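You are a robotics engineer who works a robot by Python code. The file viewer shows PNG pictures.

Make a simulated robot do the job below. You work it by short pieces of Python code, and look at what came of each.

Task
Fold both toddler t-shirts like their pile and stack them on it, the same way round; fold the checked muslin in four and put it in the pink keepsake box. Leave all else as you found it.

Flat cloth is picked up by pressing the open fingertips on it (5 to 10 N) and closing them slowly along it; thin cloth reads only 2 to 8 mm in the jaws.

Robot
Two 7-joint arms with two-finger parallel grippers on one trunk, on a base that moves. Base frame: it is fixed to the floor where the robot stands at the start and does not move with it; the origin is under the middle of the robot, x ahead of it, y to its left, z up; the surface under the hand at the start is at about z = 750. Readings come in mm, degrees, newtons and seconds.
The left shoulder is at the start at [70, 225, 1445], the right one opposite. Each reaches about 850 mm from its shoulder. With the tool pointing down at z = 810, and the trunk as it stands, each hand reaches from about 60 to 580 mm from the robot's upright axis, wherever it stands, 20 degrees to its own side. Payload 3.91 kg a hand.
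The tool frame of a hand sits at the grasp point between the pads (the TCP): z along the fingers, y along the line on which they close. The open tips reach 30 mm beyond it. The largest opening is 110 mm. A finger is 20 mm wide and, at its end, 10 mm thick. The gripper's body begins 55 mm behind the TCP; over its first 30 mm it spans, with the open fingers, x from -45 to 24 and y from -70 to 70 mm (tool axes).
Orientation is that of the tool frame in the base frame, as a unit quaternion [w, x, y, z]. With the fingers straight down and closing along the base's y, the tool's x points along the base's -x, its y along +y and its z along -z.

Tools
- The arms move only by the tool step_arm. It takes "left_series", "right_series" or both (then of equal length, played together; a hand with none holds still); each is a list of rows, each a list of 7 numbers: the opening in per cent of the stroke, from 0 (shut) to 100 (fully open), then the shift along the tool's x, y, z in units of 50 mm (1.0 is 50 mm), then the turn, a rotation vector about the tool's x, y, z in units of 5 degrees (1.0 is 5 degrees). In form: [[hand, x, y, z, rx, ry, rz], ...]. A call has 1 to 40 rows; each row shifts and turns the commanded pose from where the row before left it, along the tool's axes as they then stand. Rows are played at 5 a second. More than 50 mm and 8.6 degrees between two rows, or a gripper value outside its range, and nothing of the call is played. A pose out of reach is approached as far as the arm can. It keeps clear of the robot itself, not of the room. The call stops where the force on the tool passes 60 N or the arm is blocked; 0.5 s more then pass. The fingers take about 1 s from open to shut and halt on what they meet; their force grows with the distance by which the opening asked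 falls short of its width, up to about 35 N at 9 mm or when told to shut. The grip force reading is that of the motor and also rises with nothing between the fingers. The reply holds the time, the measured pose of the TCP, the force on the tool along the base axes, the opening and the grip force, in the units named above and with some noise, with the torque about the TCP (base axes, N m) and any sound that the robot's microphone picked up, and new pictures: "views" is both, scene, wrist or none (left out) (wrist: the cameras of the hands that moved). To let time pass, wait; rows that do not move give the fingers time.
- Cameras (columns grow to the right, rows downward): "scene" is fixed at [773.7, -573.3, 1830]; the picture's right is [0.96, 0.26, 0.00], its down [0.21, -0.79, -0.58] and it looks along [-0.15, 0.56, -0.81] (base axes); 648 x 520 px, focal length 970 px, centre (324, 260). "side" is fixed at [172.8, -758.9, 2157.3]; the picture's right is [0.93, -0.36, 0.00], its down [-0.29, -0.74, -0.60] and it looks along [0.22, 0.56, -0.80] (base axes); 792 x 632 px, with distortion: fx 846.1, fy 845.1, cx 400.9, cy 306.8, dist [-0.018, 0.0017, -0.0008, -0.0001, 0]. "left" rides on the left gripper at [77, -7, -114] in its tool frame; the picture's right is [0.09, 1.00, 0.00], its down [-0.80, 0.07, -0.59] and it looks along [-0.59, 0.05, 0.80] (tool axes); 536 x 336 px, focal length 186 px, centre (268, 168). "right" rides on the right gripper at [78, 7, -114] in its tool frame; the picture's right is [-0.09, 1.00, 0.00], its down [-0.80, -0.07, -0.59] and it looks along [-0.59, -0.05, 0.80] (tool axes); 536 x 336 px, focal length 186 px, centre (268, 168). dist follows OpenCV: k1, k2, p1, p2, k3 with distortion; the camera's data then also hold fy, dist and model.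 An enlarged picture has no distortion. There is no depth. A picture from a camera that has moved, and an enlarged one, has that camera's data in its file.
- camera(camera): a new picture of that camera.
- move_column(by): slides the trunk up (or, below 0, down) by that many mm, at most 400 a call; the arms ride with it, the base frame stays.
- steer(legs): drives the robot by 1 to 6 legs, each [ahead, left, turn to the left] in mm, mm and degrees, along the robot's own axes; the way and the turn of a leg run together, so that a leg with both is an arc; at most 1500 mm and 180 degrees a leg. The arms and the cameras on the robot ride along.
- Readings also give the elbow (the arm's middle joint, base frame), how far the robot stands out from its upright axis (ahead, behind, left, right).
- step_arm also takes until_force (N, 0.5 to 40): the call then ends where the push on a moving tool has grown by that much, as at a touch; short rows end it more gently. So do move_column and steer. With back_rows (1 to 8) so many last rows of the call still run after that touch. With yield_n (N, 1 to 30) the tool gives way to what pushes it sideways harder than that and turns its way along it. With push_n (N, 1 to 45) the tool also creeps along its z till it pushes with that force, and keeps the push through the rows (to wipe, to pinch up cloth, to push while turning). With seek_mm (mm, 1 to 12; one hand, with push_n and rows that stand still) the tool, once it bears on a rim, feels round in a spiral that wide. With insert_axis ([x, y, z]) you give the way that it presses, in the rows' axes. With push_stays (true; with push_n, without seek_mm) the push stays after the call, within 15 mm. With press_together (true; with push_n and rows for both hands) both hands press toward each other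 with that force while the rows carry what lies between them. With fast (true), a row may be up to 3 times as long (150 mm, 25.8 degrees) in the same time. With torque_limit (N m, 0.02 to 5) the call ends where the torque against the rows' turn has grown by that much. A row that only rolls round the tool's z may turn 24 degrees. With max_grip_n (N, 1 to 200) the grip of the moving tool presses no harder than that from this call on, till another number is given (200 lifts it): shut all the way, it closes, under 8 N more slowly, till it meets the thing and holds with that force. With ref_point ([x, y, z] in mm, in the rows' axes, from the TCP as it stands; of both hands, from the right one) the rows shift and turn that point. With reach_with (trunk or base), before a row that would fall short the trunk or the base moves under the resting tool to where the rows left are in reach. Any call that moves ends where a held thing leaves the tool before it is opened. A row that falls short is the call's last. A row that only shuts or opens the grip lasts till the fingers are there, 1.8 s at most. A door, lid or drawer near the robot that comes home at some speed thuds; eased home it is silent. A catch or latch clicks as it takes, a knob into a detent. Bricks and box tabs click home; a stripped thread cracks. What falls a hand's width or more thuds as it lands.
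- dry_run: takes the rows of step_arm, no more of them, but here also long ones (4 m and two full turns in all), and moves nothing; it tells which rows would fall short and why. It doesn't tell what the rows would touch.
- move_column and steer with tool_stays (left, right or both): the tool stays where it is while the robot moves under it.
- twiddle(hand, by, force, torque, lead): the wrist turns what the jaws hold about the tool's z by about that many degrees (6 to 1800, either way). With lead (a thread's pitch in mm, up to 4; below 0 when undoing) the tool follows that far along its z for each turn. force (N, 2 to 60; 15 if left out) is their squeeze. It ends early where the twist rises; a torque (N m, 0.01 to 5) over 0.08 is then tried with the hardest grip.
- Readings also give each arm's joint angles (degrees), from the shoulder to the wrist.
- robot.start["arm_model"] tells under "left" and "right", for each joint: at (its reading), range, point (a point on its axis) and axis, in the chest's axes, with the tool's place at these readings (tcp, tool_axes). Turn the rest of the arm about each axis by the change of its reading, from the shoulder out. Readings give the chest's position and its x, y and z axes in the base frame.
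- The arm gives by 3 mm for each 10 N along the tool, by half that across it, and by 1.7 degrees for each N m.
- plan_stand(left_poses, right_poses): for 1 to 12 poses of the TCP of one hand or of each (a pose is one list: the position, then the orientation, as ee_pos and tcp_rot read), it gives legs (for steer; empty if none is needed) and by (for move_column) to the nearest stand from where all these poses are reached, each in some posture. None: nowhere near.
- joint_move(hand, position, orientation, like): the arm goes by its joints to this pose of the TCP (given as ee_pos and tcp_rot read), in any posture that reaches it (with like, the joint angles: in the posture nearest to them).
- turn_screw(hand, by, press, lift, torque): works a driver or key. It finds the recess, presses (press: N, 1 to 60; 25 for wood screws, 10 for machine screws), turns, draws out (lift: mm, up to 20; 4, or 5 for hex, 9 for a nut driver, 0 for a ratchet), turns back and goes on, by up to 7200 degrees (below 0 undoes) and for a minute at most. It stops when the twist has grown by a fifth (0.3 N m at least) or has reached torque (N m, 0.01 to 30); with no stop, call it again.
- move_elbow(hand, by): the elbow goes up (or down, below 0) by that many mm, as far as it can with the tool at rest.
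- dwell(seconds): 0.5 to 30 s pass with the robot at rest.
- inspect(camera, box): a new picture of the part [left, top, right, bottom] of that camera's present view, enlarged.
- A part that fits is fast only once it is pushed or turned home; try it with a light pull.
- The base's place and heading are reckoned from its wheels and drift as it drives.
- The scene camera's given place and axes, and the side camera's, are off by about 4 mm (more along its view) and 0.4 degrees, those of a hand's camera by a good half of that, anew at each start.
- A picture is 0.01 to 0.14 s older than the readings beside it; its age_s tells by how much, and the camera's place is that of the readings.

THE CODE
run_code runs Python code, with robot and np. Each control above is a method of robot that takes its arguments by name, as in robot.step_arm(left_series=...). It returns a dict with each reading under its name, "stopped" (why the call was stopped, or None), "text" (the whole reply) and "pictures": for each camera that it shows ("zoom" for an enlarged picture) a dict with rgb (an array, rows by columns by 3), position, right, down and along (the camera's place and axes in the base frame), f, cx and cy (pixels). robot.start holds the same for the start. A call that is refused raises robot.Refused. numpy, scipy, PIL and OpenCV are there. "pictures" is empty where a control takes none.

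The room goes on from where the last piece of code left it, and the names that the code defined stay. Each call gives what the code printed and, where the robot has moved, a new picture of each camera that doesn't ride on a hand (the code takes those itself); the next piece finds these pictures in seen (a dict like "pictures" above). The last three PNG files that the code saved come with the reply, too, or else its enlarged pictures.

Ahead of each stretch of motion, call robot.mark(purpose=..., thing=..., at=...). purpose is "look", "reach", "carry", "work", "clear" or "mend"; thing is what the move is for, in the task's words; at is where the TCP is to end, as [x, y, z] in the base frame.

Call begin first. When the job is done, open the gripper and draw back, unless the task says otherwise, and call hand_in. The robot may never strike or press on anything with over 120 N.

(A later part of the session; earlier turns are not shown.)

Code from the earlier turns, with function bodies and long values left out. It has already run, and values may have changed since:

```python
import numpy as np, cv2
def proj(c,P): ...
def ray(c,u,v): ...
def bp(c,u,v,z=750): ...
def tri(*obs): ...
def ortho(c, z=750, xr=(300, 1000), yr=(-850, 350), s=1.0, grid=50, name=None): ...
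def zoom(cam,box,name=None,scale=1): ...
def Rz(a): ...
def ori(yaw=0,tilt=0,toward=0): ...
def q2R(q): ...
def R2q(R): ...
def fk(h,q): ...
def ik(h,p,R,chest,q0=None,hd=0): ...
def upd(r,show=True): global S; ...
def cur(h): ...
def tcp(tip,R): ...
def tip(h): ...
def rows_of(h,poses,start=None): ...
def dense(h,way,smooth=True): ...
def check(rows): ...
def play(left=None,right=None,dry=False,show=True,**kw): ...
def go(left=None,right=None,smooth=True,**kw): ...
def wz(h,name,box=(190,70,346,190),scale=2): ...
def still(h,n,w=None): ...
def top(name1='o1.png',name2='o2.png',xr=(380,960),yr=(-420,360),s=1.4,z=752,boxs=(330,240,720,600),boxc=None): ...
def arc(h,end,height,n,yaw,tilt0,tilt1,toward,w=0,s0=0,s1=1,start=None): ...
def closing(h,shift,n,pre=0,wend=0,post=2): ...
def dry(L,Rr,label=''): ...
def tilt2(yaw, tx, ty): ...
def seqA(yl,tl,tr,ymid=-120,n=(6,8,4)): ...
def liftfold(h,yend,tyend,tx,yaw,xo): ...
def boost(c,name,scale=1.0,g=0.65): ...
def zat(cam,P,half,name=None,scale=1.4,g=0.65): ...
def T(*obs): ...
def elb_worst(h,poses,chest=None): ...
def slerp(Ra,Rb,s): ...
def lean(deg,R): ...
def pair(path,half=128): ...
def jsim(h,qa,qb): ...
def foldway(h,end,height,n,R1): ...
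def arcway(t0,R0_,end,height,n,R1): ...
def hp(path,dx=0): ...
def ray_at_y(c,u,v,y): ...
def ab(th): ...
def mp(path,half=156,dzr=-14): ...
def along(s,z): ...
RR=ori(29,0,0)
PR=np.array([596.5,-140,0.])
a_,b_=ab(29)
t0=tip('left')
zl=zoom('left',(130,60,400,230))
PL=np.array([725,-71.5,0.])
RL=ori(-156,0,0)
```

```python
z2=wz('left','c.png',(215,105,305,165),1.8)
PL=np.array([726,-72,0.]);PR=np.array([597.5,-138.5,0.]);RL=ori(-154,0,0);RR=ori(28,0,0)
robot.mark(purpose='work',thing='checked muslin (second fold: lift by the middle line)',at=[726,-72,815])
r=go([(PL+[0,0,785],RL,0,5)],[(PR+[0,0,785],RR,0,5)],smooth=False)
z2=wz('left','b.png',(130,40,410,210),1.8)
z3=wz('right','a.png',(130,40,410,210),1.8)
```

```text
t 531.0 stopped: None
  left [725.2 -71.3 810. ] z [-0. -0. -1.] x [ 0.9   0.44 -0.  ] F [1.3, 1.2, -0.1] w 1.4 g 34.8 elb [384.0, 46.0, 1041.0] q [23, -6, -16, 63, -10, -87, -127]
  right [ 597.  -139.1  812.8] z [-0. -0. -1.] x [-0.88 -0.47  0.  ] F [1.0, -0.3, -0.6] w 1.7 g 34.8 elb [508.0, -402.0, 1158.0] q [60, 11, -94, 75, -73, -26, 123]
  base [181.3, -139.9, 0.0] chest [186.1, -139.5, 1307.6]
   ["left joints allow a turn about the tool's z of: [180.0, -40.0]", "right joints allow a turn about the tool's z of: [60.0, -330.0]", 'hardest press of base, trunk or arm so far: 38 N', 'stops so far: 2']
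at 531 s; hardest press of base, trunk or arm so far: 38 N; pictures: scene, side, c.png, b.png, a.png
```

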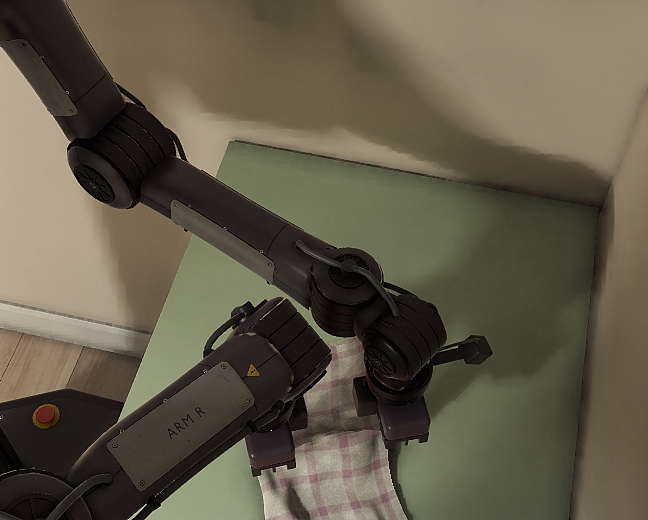

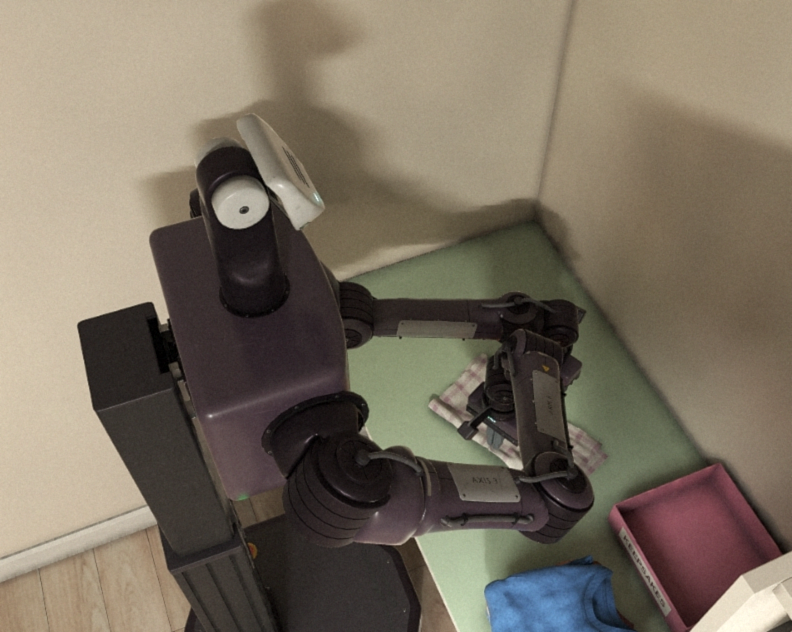

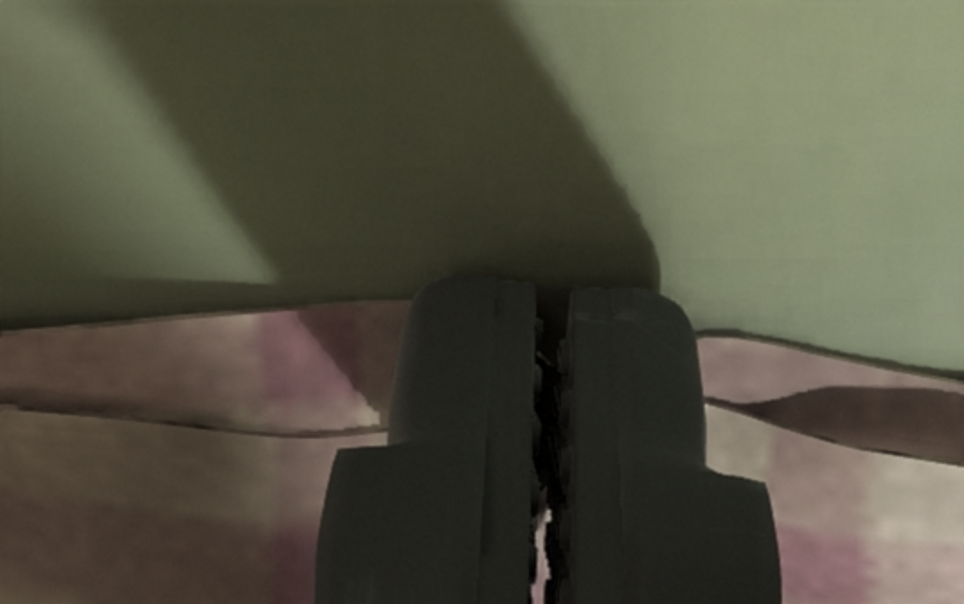

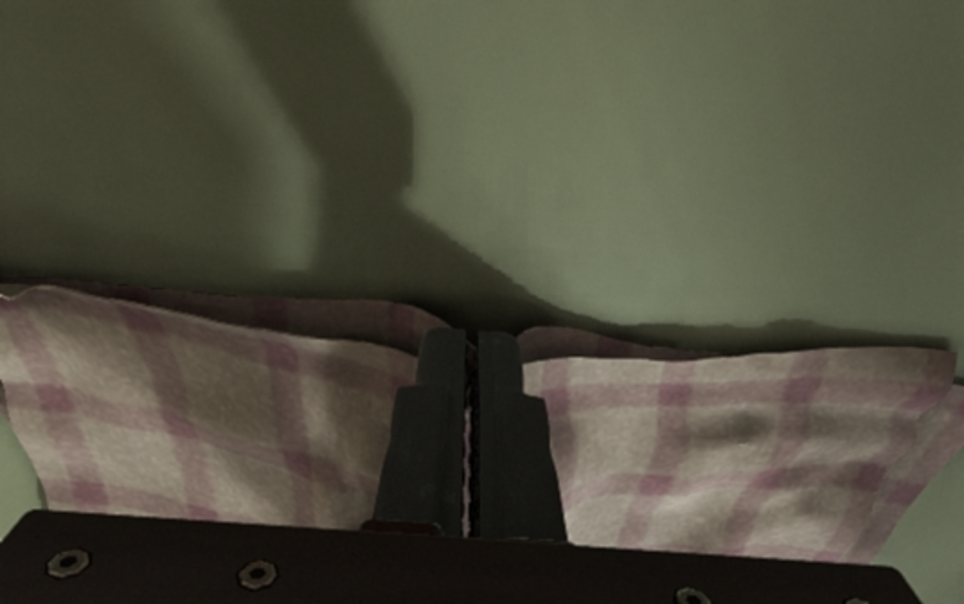

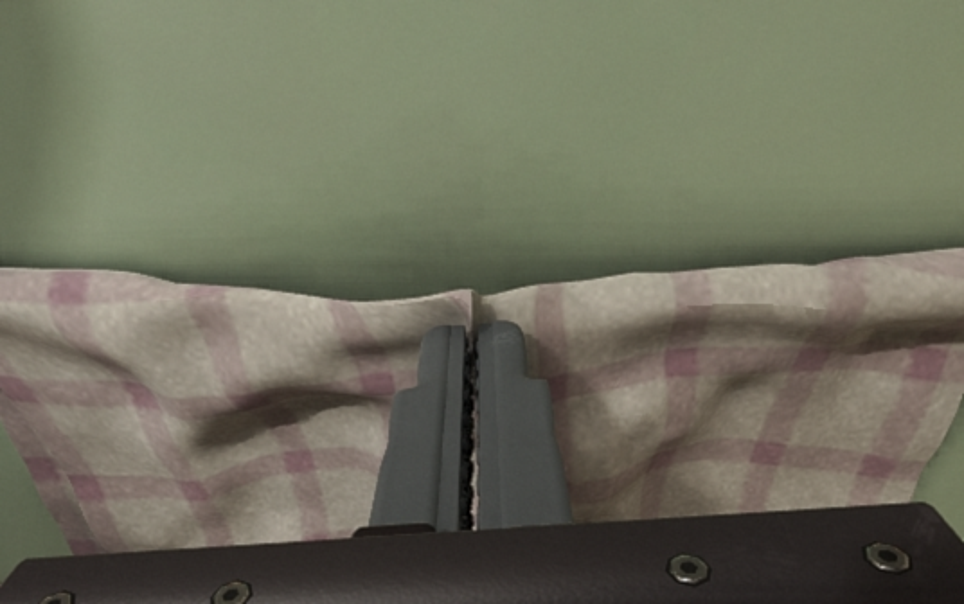

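```python
robot.mark(purpose='work',thing='checked muslin (second fold: lift by the middle line)',at=[725,-72,875])
Lw=[((724.5,-72,845),RL,0,7)];Rw=[((597,-139,845),RR,0,7)]
r=dry(Lw,Rw)
if 'every row' in r['text']:
    r=go(Lw,Rw,smooth=False)
z2=wz('left','b.png',(130,60,410,230),1.8)
z3=wz('right','a.png',(130,60,410,230),1.8)
z1=zat('scene',(660,-108,790),150,'c.png',1.5,0.7)
```

```text
-> every row is in reach
t 532.9 stopped: None
  left [724.  -72.1 875.4] z [-0. -0. -1.] x [ 0.9   0.43 -0.  ] F [1.0, 1.0, -0.4] w 1.4 g 34.7 elb [380.0, 41.0, 1041.0] q [22, -8, -14, 74, -11, -98, -127]
  right [ 596.9 -139.5  874.2] z [-0. -0. -1.] x [-0.88 -0.47  0.  ] F [0.6, 0.0, 0.0] w 1.7 g 34.9 elb [531.0, -409.0, 1210.0] q [71, 12, -99, 85, -76, -17, 134]
  base [181.3, -139.9, 0.0] chest [186.2, -139.4, 1308.6]
   ["left joints allow a turn about the tool's z of: [110.0, -70.0]", "right joints allow a turn about the tool's z of: [40.0, -190.0]", 'hardest press of base, trunk or arm so far: 38 N', 'stops so far: 2']
at 533 s; hardest press of base, trunk or arm so far: 38 N; pictures: scene, side, b.png, a.png, c.png
```

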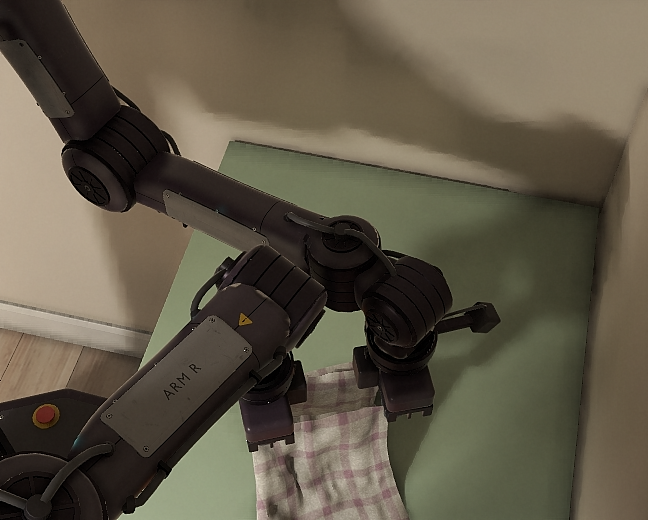

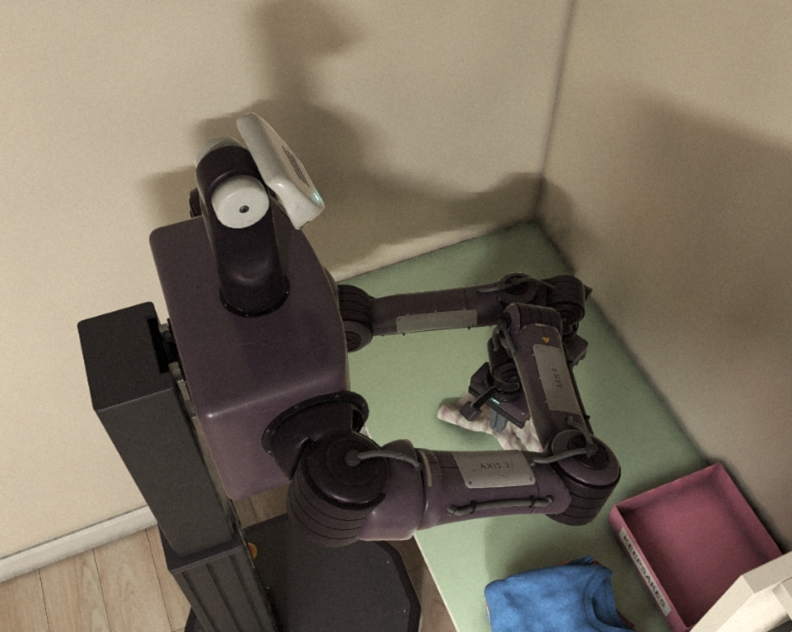

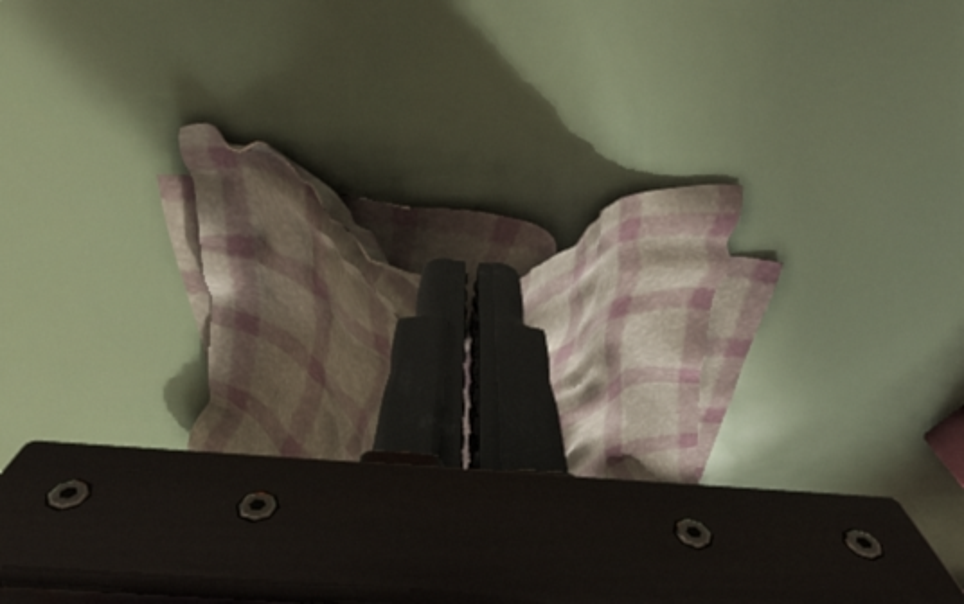

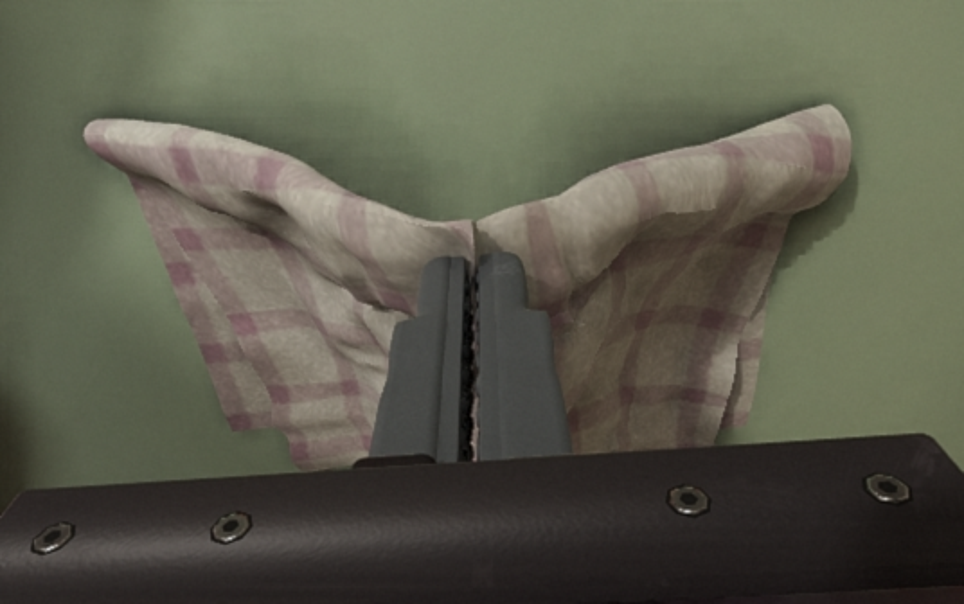

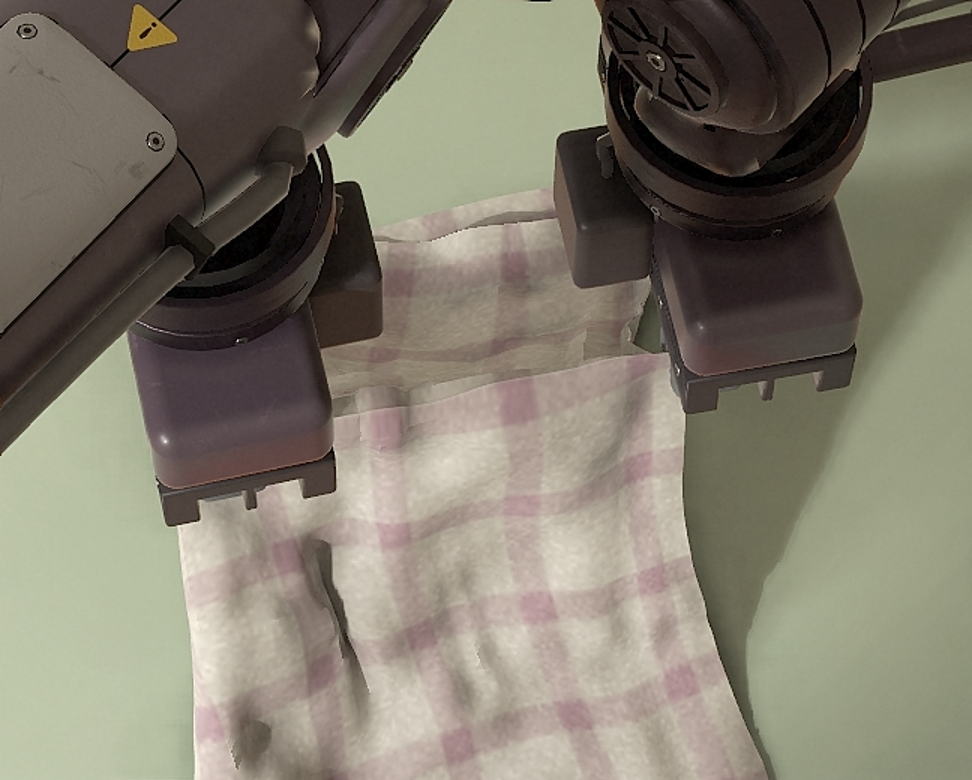

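```python
zl=zoom('left',(150,70,390,220));ortho(zl,753,(560,800),(-260,60),3.2,grid=20,name='o1.png')
z2=wz('left','b.png',(205,90,325,165),1.8)
zr=zoom('right',(130,60,410,230));ortho(zr,755,(480,760),(-320,40),2.8,grid=20,name='o2.png')
```

```text
at 533 s; hardest press of base, trunk or arm so far: 38 N; pictures: o1.png, b.png, o2.png
```

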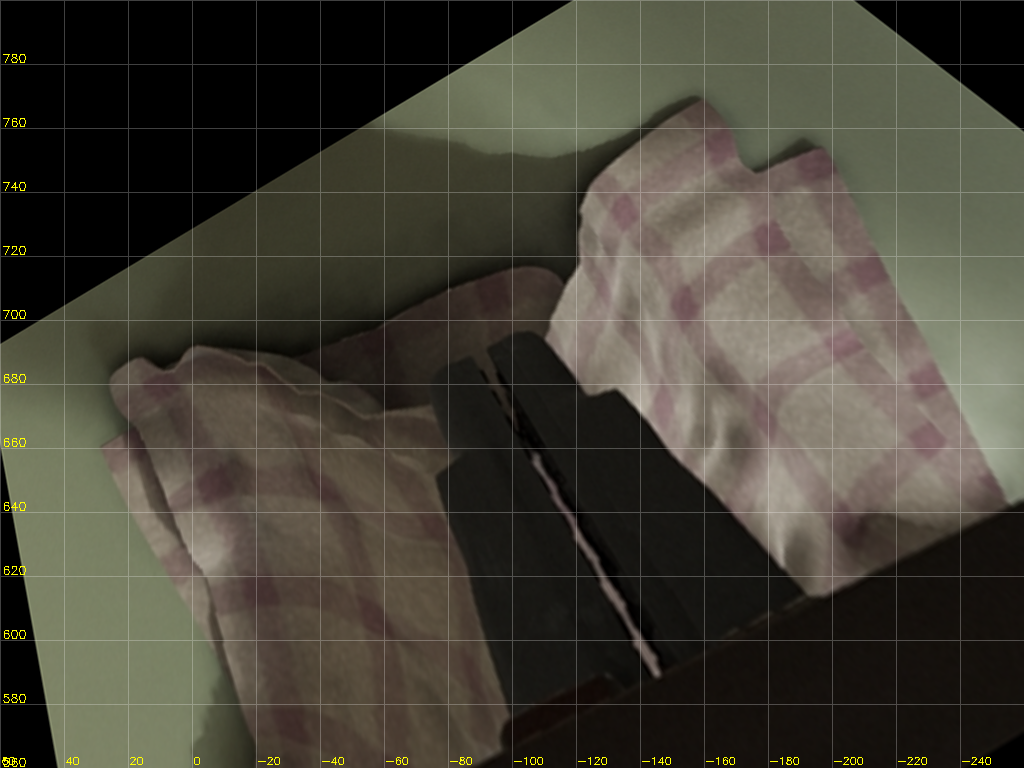

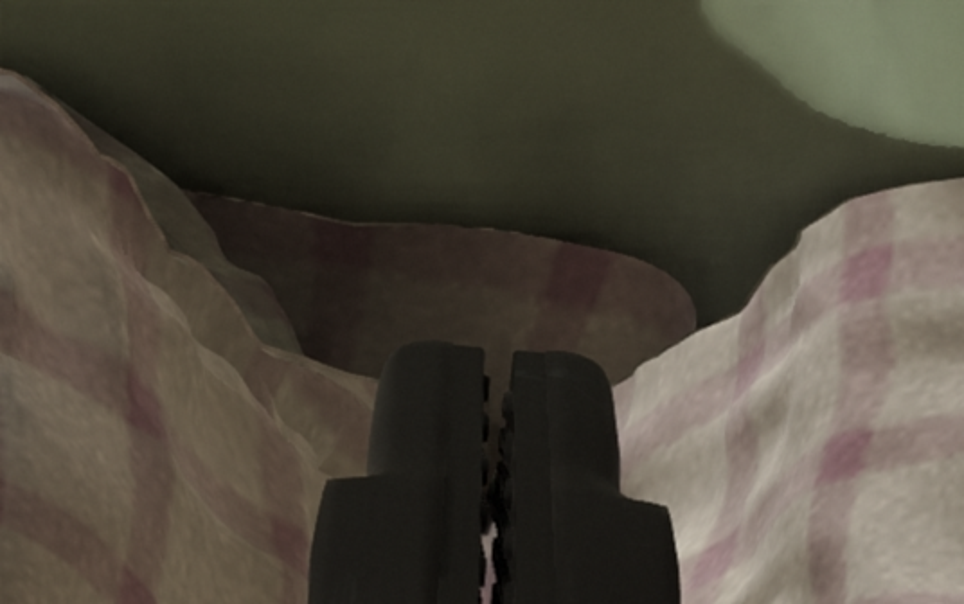

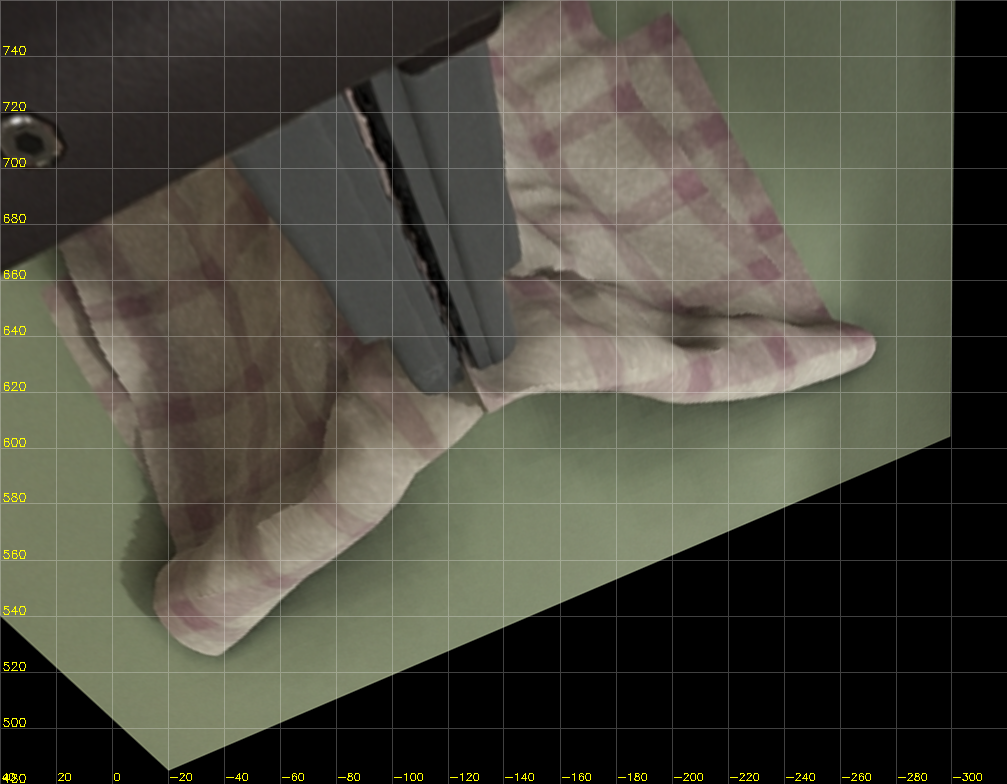

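```python
a_,b_=ab(27)
Lw=[((706,-82,810),ori(-154,6,207),0,4),((685,-95,770),ori(-154,8,207),0,4),((685,-95,770),None,24,3),((694,-91,790),ori(-156,3,207),34,2),((702,-88,795),ori(-156,0,0),38,2)]
Rw=[((597,-139,843),ori(28,14,28),0,4),((596,-140,838),ori(28,20,28),0,4),(None,None,0,7)]
r=dry(Lw,Rw)
print(elb_worst('right',dense('right',Rw)))
if 'every row' in r['text']:
    robot.mark(purpose='mend',thing='checked muslin (bare the lower layer\'s edge)',at=[702,-88,825])
    r=go(Lw,Rw)
    zl=zoom('left',(150,70,390,220));ortho(zl,753,(640,780),(-180,0),5.5,grid=10,name='o1.png');boost(zl,'b.png',1.8,0.65)
    z1=zat('scene',(670,-108,780),140,'c.png',1.5,0.7)
```

```text
-> every row is in reach
[124, 116, 108, 101, 98, 95, 92, 89, 89, 89, 89, 89, 89, 89, 89]
t 537.4 stopped: None
  left [702.8 -88.3 824.5] z [ 0.01  0.01 -1.  ] x [0.91 0.41 0.01] F [1.0, 0.4, -1.1] w 37.7 g 0.0 elb [382.0, 52.0, 1040.0] q [22, -5, -15, 67, -39, -89, -100]
  right [ 587.  -144.6  866.4] z [ 0.3   0.16 -0.94] x [-0.83 -0.44 -0.35] F [-0.5, -1.1, 2.3] w 1.7 g 35.1 elb [509.0, -472.0, 1198.0] q [68, 24, -103, 104, -55, -39, 131]
  base [181.3, -139.9, 0.0] chest [186.0, -139.8, 1308.2]
   ["left joints allow a turn about the tool's z of: [180.0, -120.0]", "right joints allow a turn about the tool's z of: [220.0, -330.0]", 'hardest press of base, trunk or arm so far: 38 N', 'stops so far: 2']
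at 537 s; hardest press of base, trunk or arm so far: 38 N; pictures: scene, side, o1.png, b.png, c.png
```

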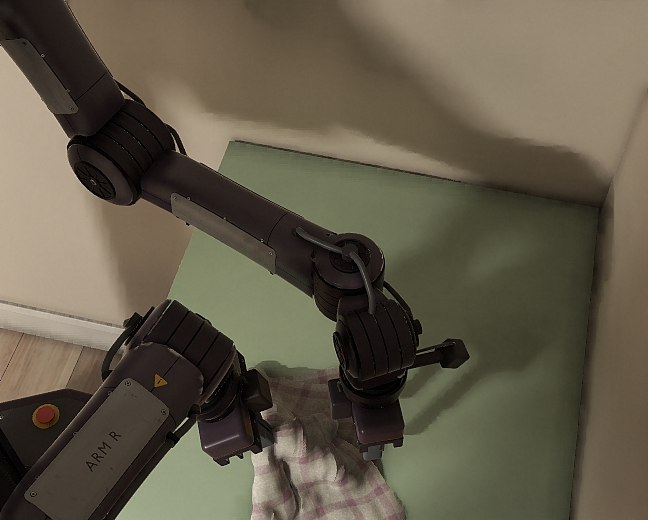

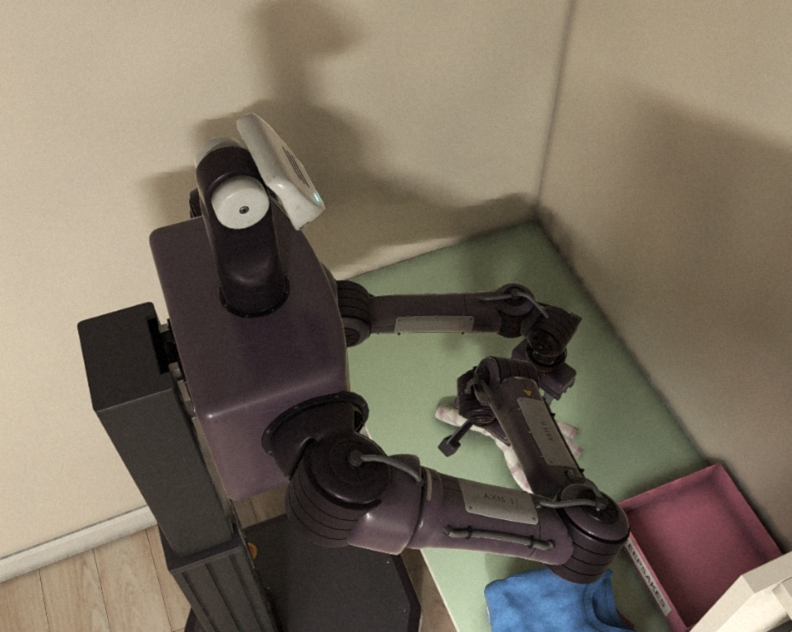

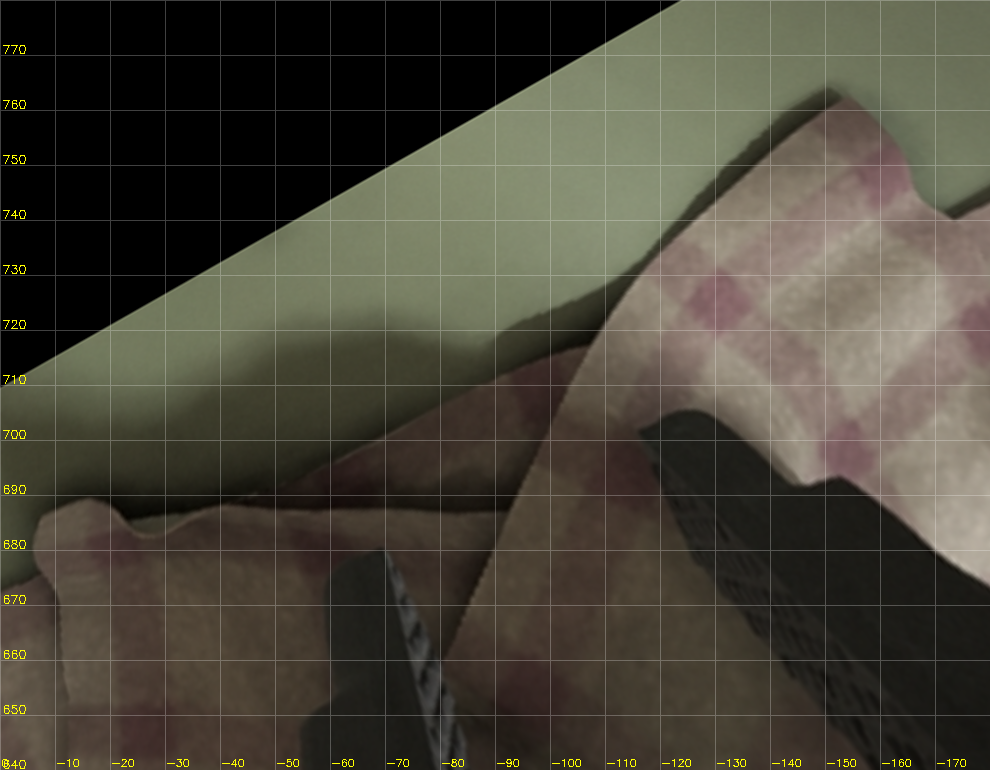

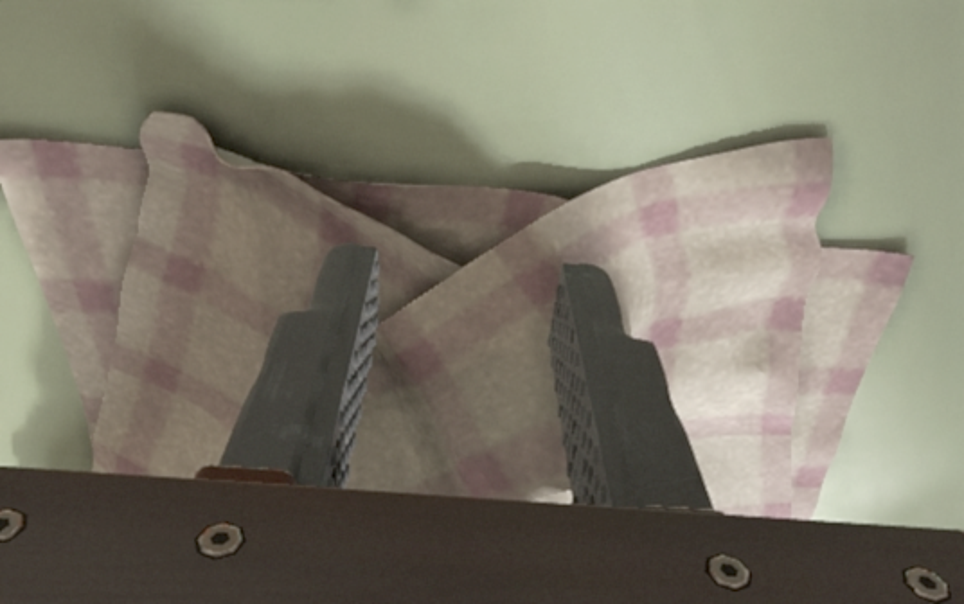

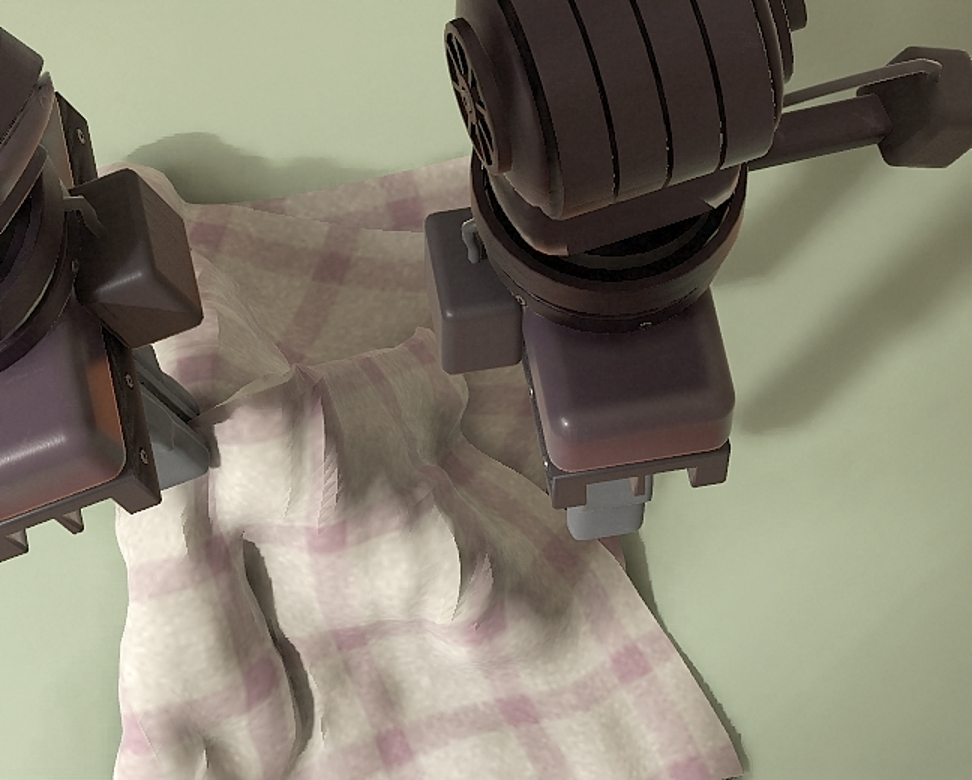

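```python
zl=zoom('left',(100,50,440,260));ortho(zl,753,(560,800),(-260,80),3.0,grid=20,name='o1.png')
zr=zoom('right',(100,30,440,240));ortho(zr,755,(480,780),(-320,60),2.6,grid=20,name='o2.png')
```

```text
at 537 s; hardest press of base, trunk or arm so far: 38 N; pictures: o1.png, o2.png
```

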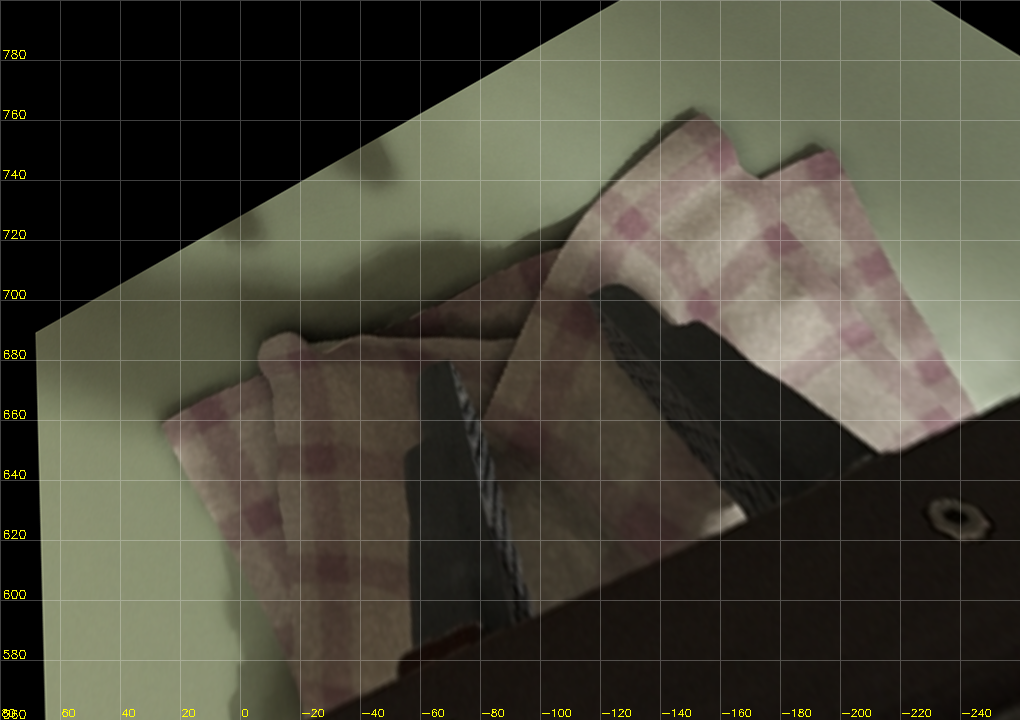

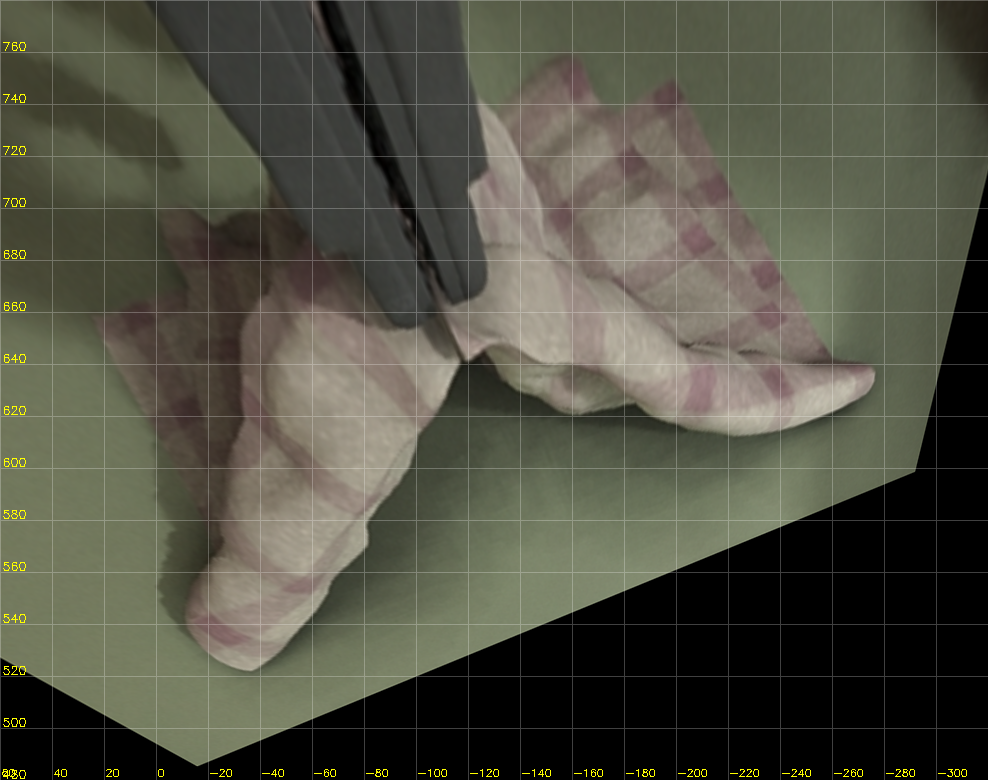

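```python
Lw=[((680,-50,812),ori(-157,0,0),20,4),((650,5,800),None,3,5),((650,5,785),None,3,3),((650,5,775),None,3,5)]
Rw=[((585,-148,772),ori(26,8,26),0,5),((585,-148,772),None,30,3),((595,-152,825),ori(24,4,26),30,3),((705,-188,812),ori(23,0,0),10,4),((731,-194,778),None,3,2)]
r=dry(Lw,Rw)
print(elb_worst('left',dense('left',Lw)),elb_worst('right',dense('right',Rw)))
if 'every row' in r['text']:
    robot.mark(purpose='mend',thing='checked muslin (lay the middle down, reach for the lower corners)',at=[731,-194,808])
    r=go(Lw,Rw)
    zl=zoom('left',(130,50,400,220));ortho(zl,752,(590,720),(-70,70),5.5,grid=10,name='o1.png')
    zr=zoom('right',(130,50,400,220));ortho(zr,752,(670,800),(-260,-120),5.5,grid=10,name='o2.png')
    z1=zat('scene',(650,-90,760),170,'c.png',1.5,0.7)
```

```text
-> every row is in reach
[114, 102, 90, 79, 68, 58, 49, 39, 33, 32, 34, 36, 37, 37, 38, 39, 40] [94, 100, 107, 114, 121, 121, 121, 120, 119, 117, 117, 120, 127, 137, 151, 164, 180]
t 541.3 stopped: None
  left [649.9   5.8 805.4] z [-0. -0. -1.] x [ 0.92  0.39 -0.  ] F [0.9, 1.5, 0.3] w 2.6 g 0.0 elb [315.0, 80.0, 1015.0] q [8, -1, -3, 82, -49, -90, -105]
  right [ 731.2 -193.5  807.5] z [-0. -0. -1.] x [-0.92 -0.39  0.  ] F [-0.1, -0.1, 1.6] w 3.2 g 0.1 elb [528.0, -359.0, 1193.0] q [68, 3, -102, 42, -66, -6, 107]
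  base [181.3, -139.9, 0.0] chest [186.1, -139.0, 1308.1]
   ["left joints allow a turn about the tool's z of: [100.0, -260.0]", "right joints allow a turn about the tool's z of: [180.0, -310.0]", 'hardest press of base, trunk or arm so far: 38 N', 'stops so far: 2']
at 541 s; hardest press of base, trunk or arm so far: 38 N; pictures: scene, side, o1.png, o2.png, c.png
```

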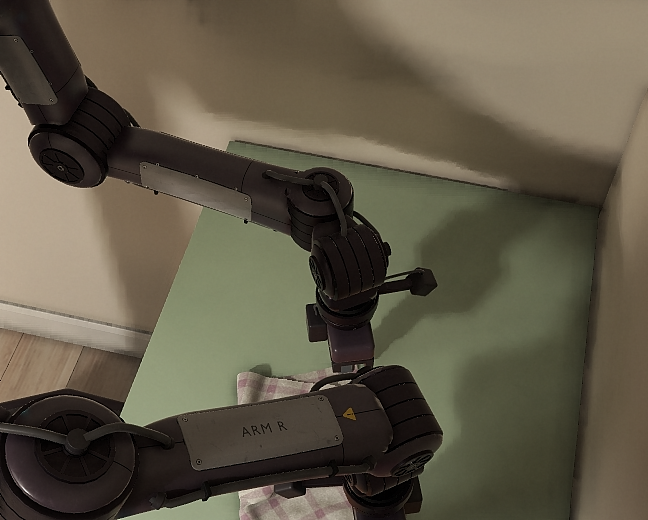

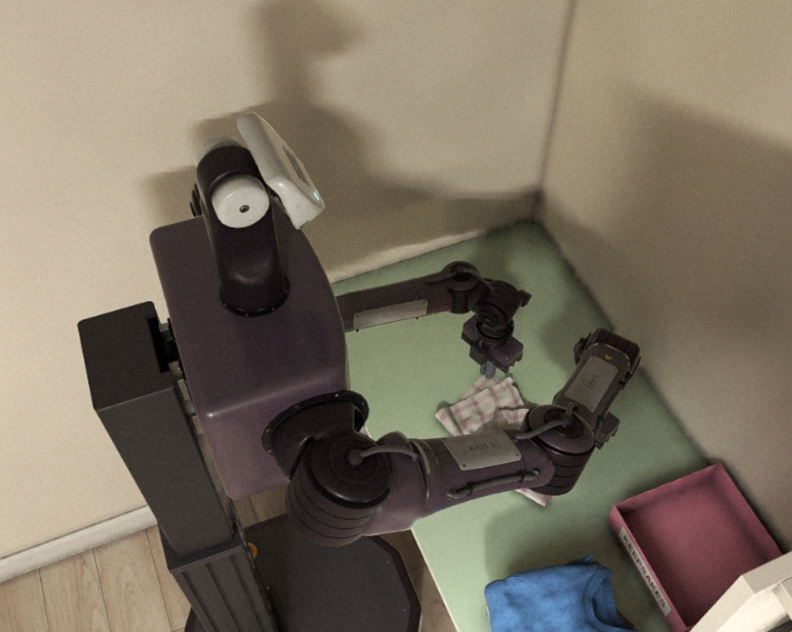

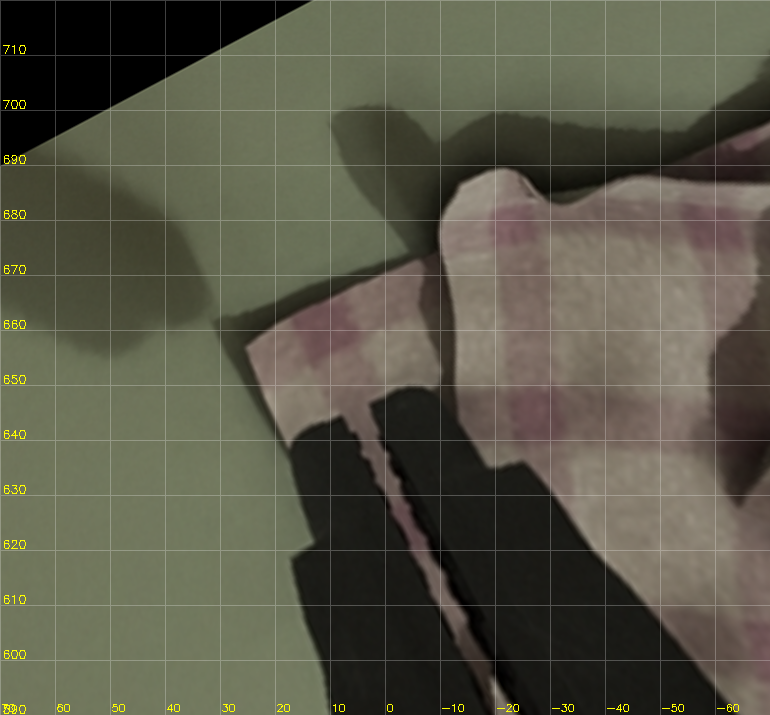

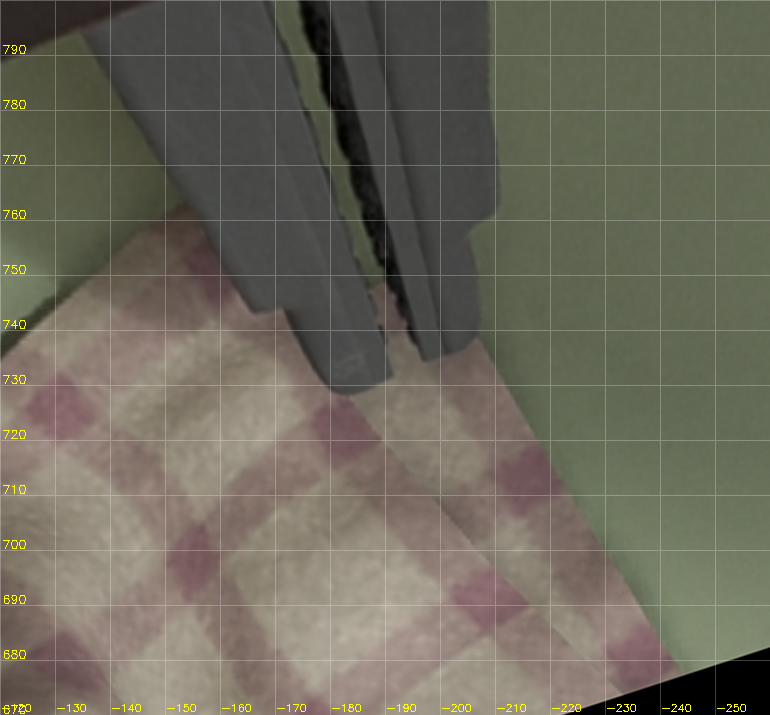

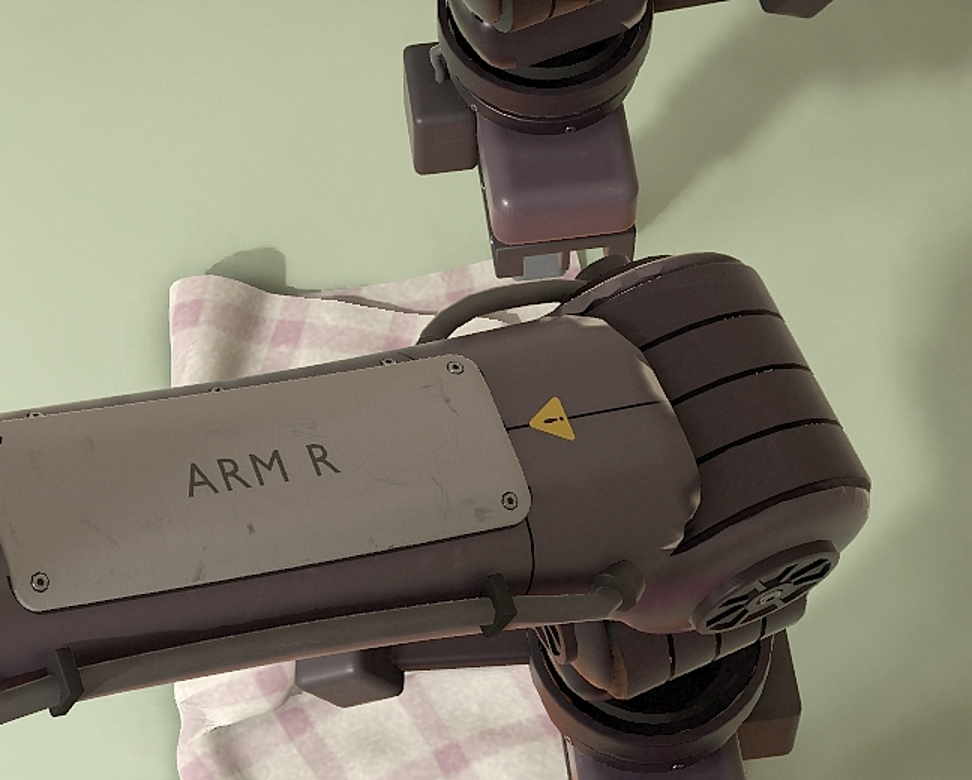

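```python
a_,b_=ab(23)
pl=np.array([650,7,749.6]);pr=np.array([735,-198.5,749.6])
el=pl+47*a_+10*b_;er=pr-46*a_+10*b_
Lw=[(pl+[0,0,5],RL:=ori(-157,0,0),3,2),(pl,None,3,2),(pl,None,3,1),(el,None,3,7),(el,None,3,1),(el+[0,0,40],None,3,3)]
Rw=[(pr+[0,0,5],RR:=ori(23,0,0),3,2),(pr,None,3,2),(pr,None,3,1),(er,None,3,7),(er,None,3,1),(er+[0,0,40],None,3,3)]
r=dry(Lw,Rw)
print(el,er,elb_worst('left',dense('left',Lw)))
if 'every row' in r['text']:
    robot.mark(purpose='mend',thing='checked muslin (draw the lower layer straight)',at=[641,54,820])
    r=go(Lw,Rw,smooth=False)
    zl=zoom('left',(130,30,470,240));ortho(zl,753,(540,760),(-160,100),3.6,grid=20,name='o1.png')
    zr=zoom('right',(70,30,410,240));ortho(zr,753,(600,820),(-320,-40),3.6,grid=20,name='o2.png')
    z1=zat('side',(650,-90,760),200,'c.png',1.3,0.7)
```

```text
-> every row is in reach
[640.84  54.17 749.6 ] [ 762.18 -236.94  749.6 ] [42, 45, 47, 48, 47, 44, 39, 34, 30, 26, 22, 18, 16, 12, 7, 2]
t 545.6 stopped: None
  left [641.   54.1 818.7] z [-0. -0. -1.] x [ 0.92  0.39 -0.  ] F [1.8, 0.4, -0.8] w 2.6 g 0.1 elb [304.0, 73.0, 1012.0] q [6, -3, 8, 87, -56, -94, -108]
  right [ 762.2 -237.9  819.5] z [ 0. -0. -1.] x [-0.92 -0.39 -0.  ] F [0.0, 0.1, 0.9] w 3.2 g 0.0 elb [532.0, -371.0, 1204.0] q [71, 5, -104, 38, -65, 0, 102]
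  base [181.3, -139.9, 0.0] chest [186.3, -139.0, 1307.7]
   ["left joints allow a turn about the tool's z of: [90.0, -360.0]", "right joints allow a turn about the tool's z of: [210.0, -300.0]", 'hardest press of base, trunk or arm so far: 38 N', 'stops so far: 2']
at 546 s; hardest press of base, trunk or arm so far: 38 N; pictures: scene, side, o1.png, o2.png, c.png
```

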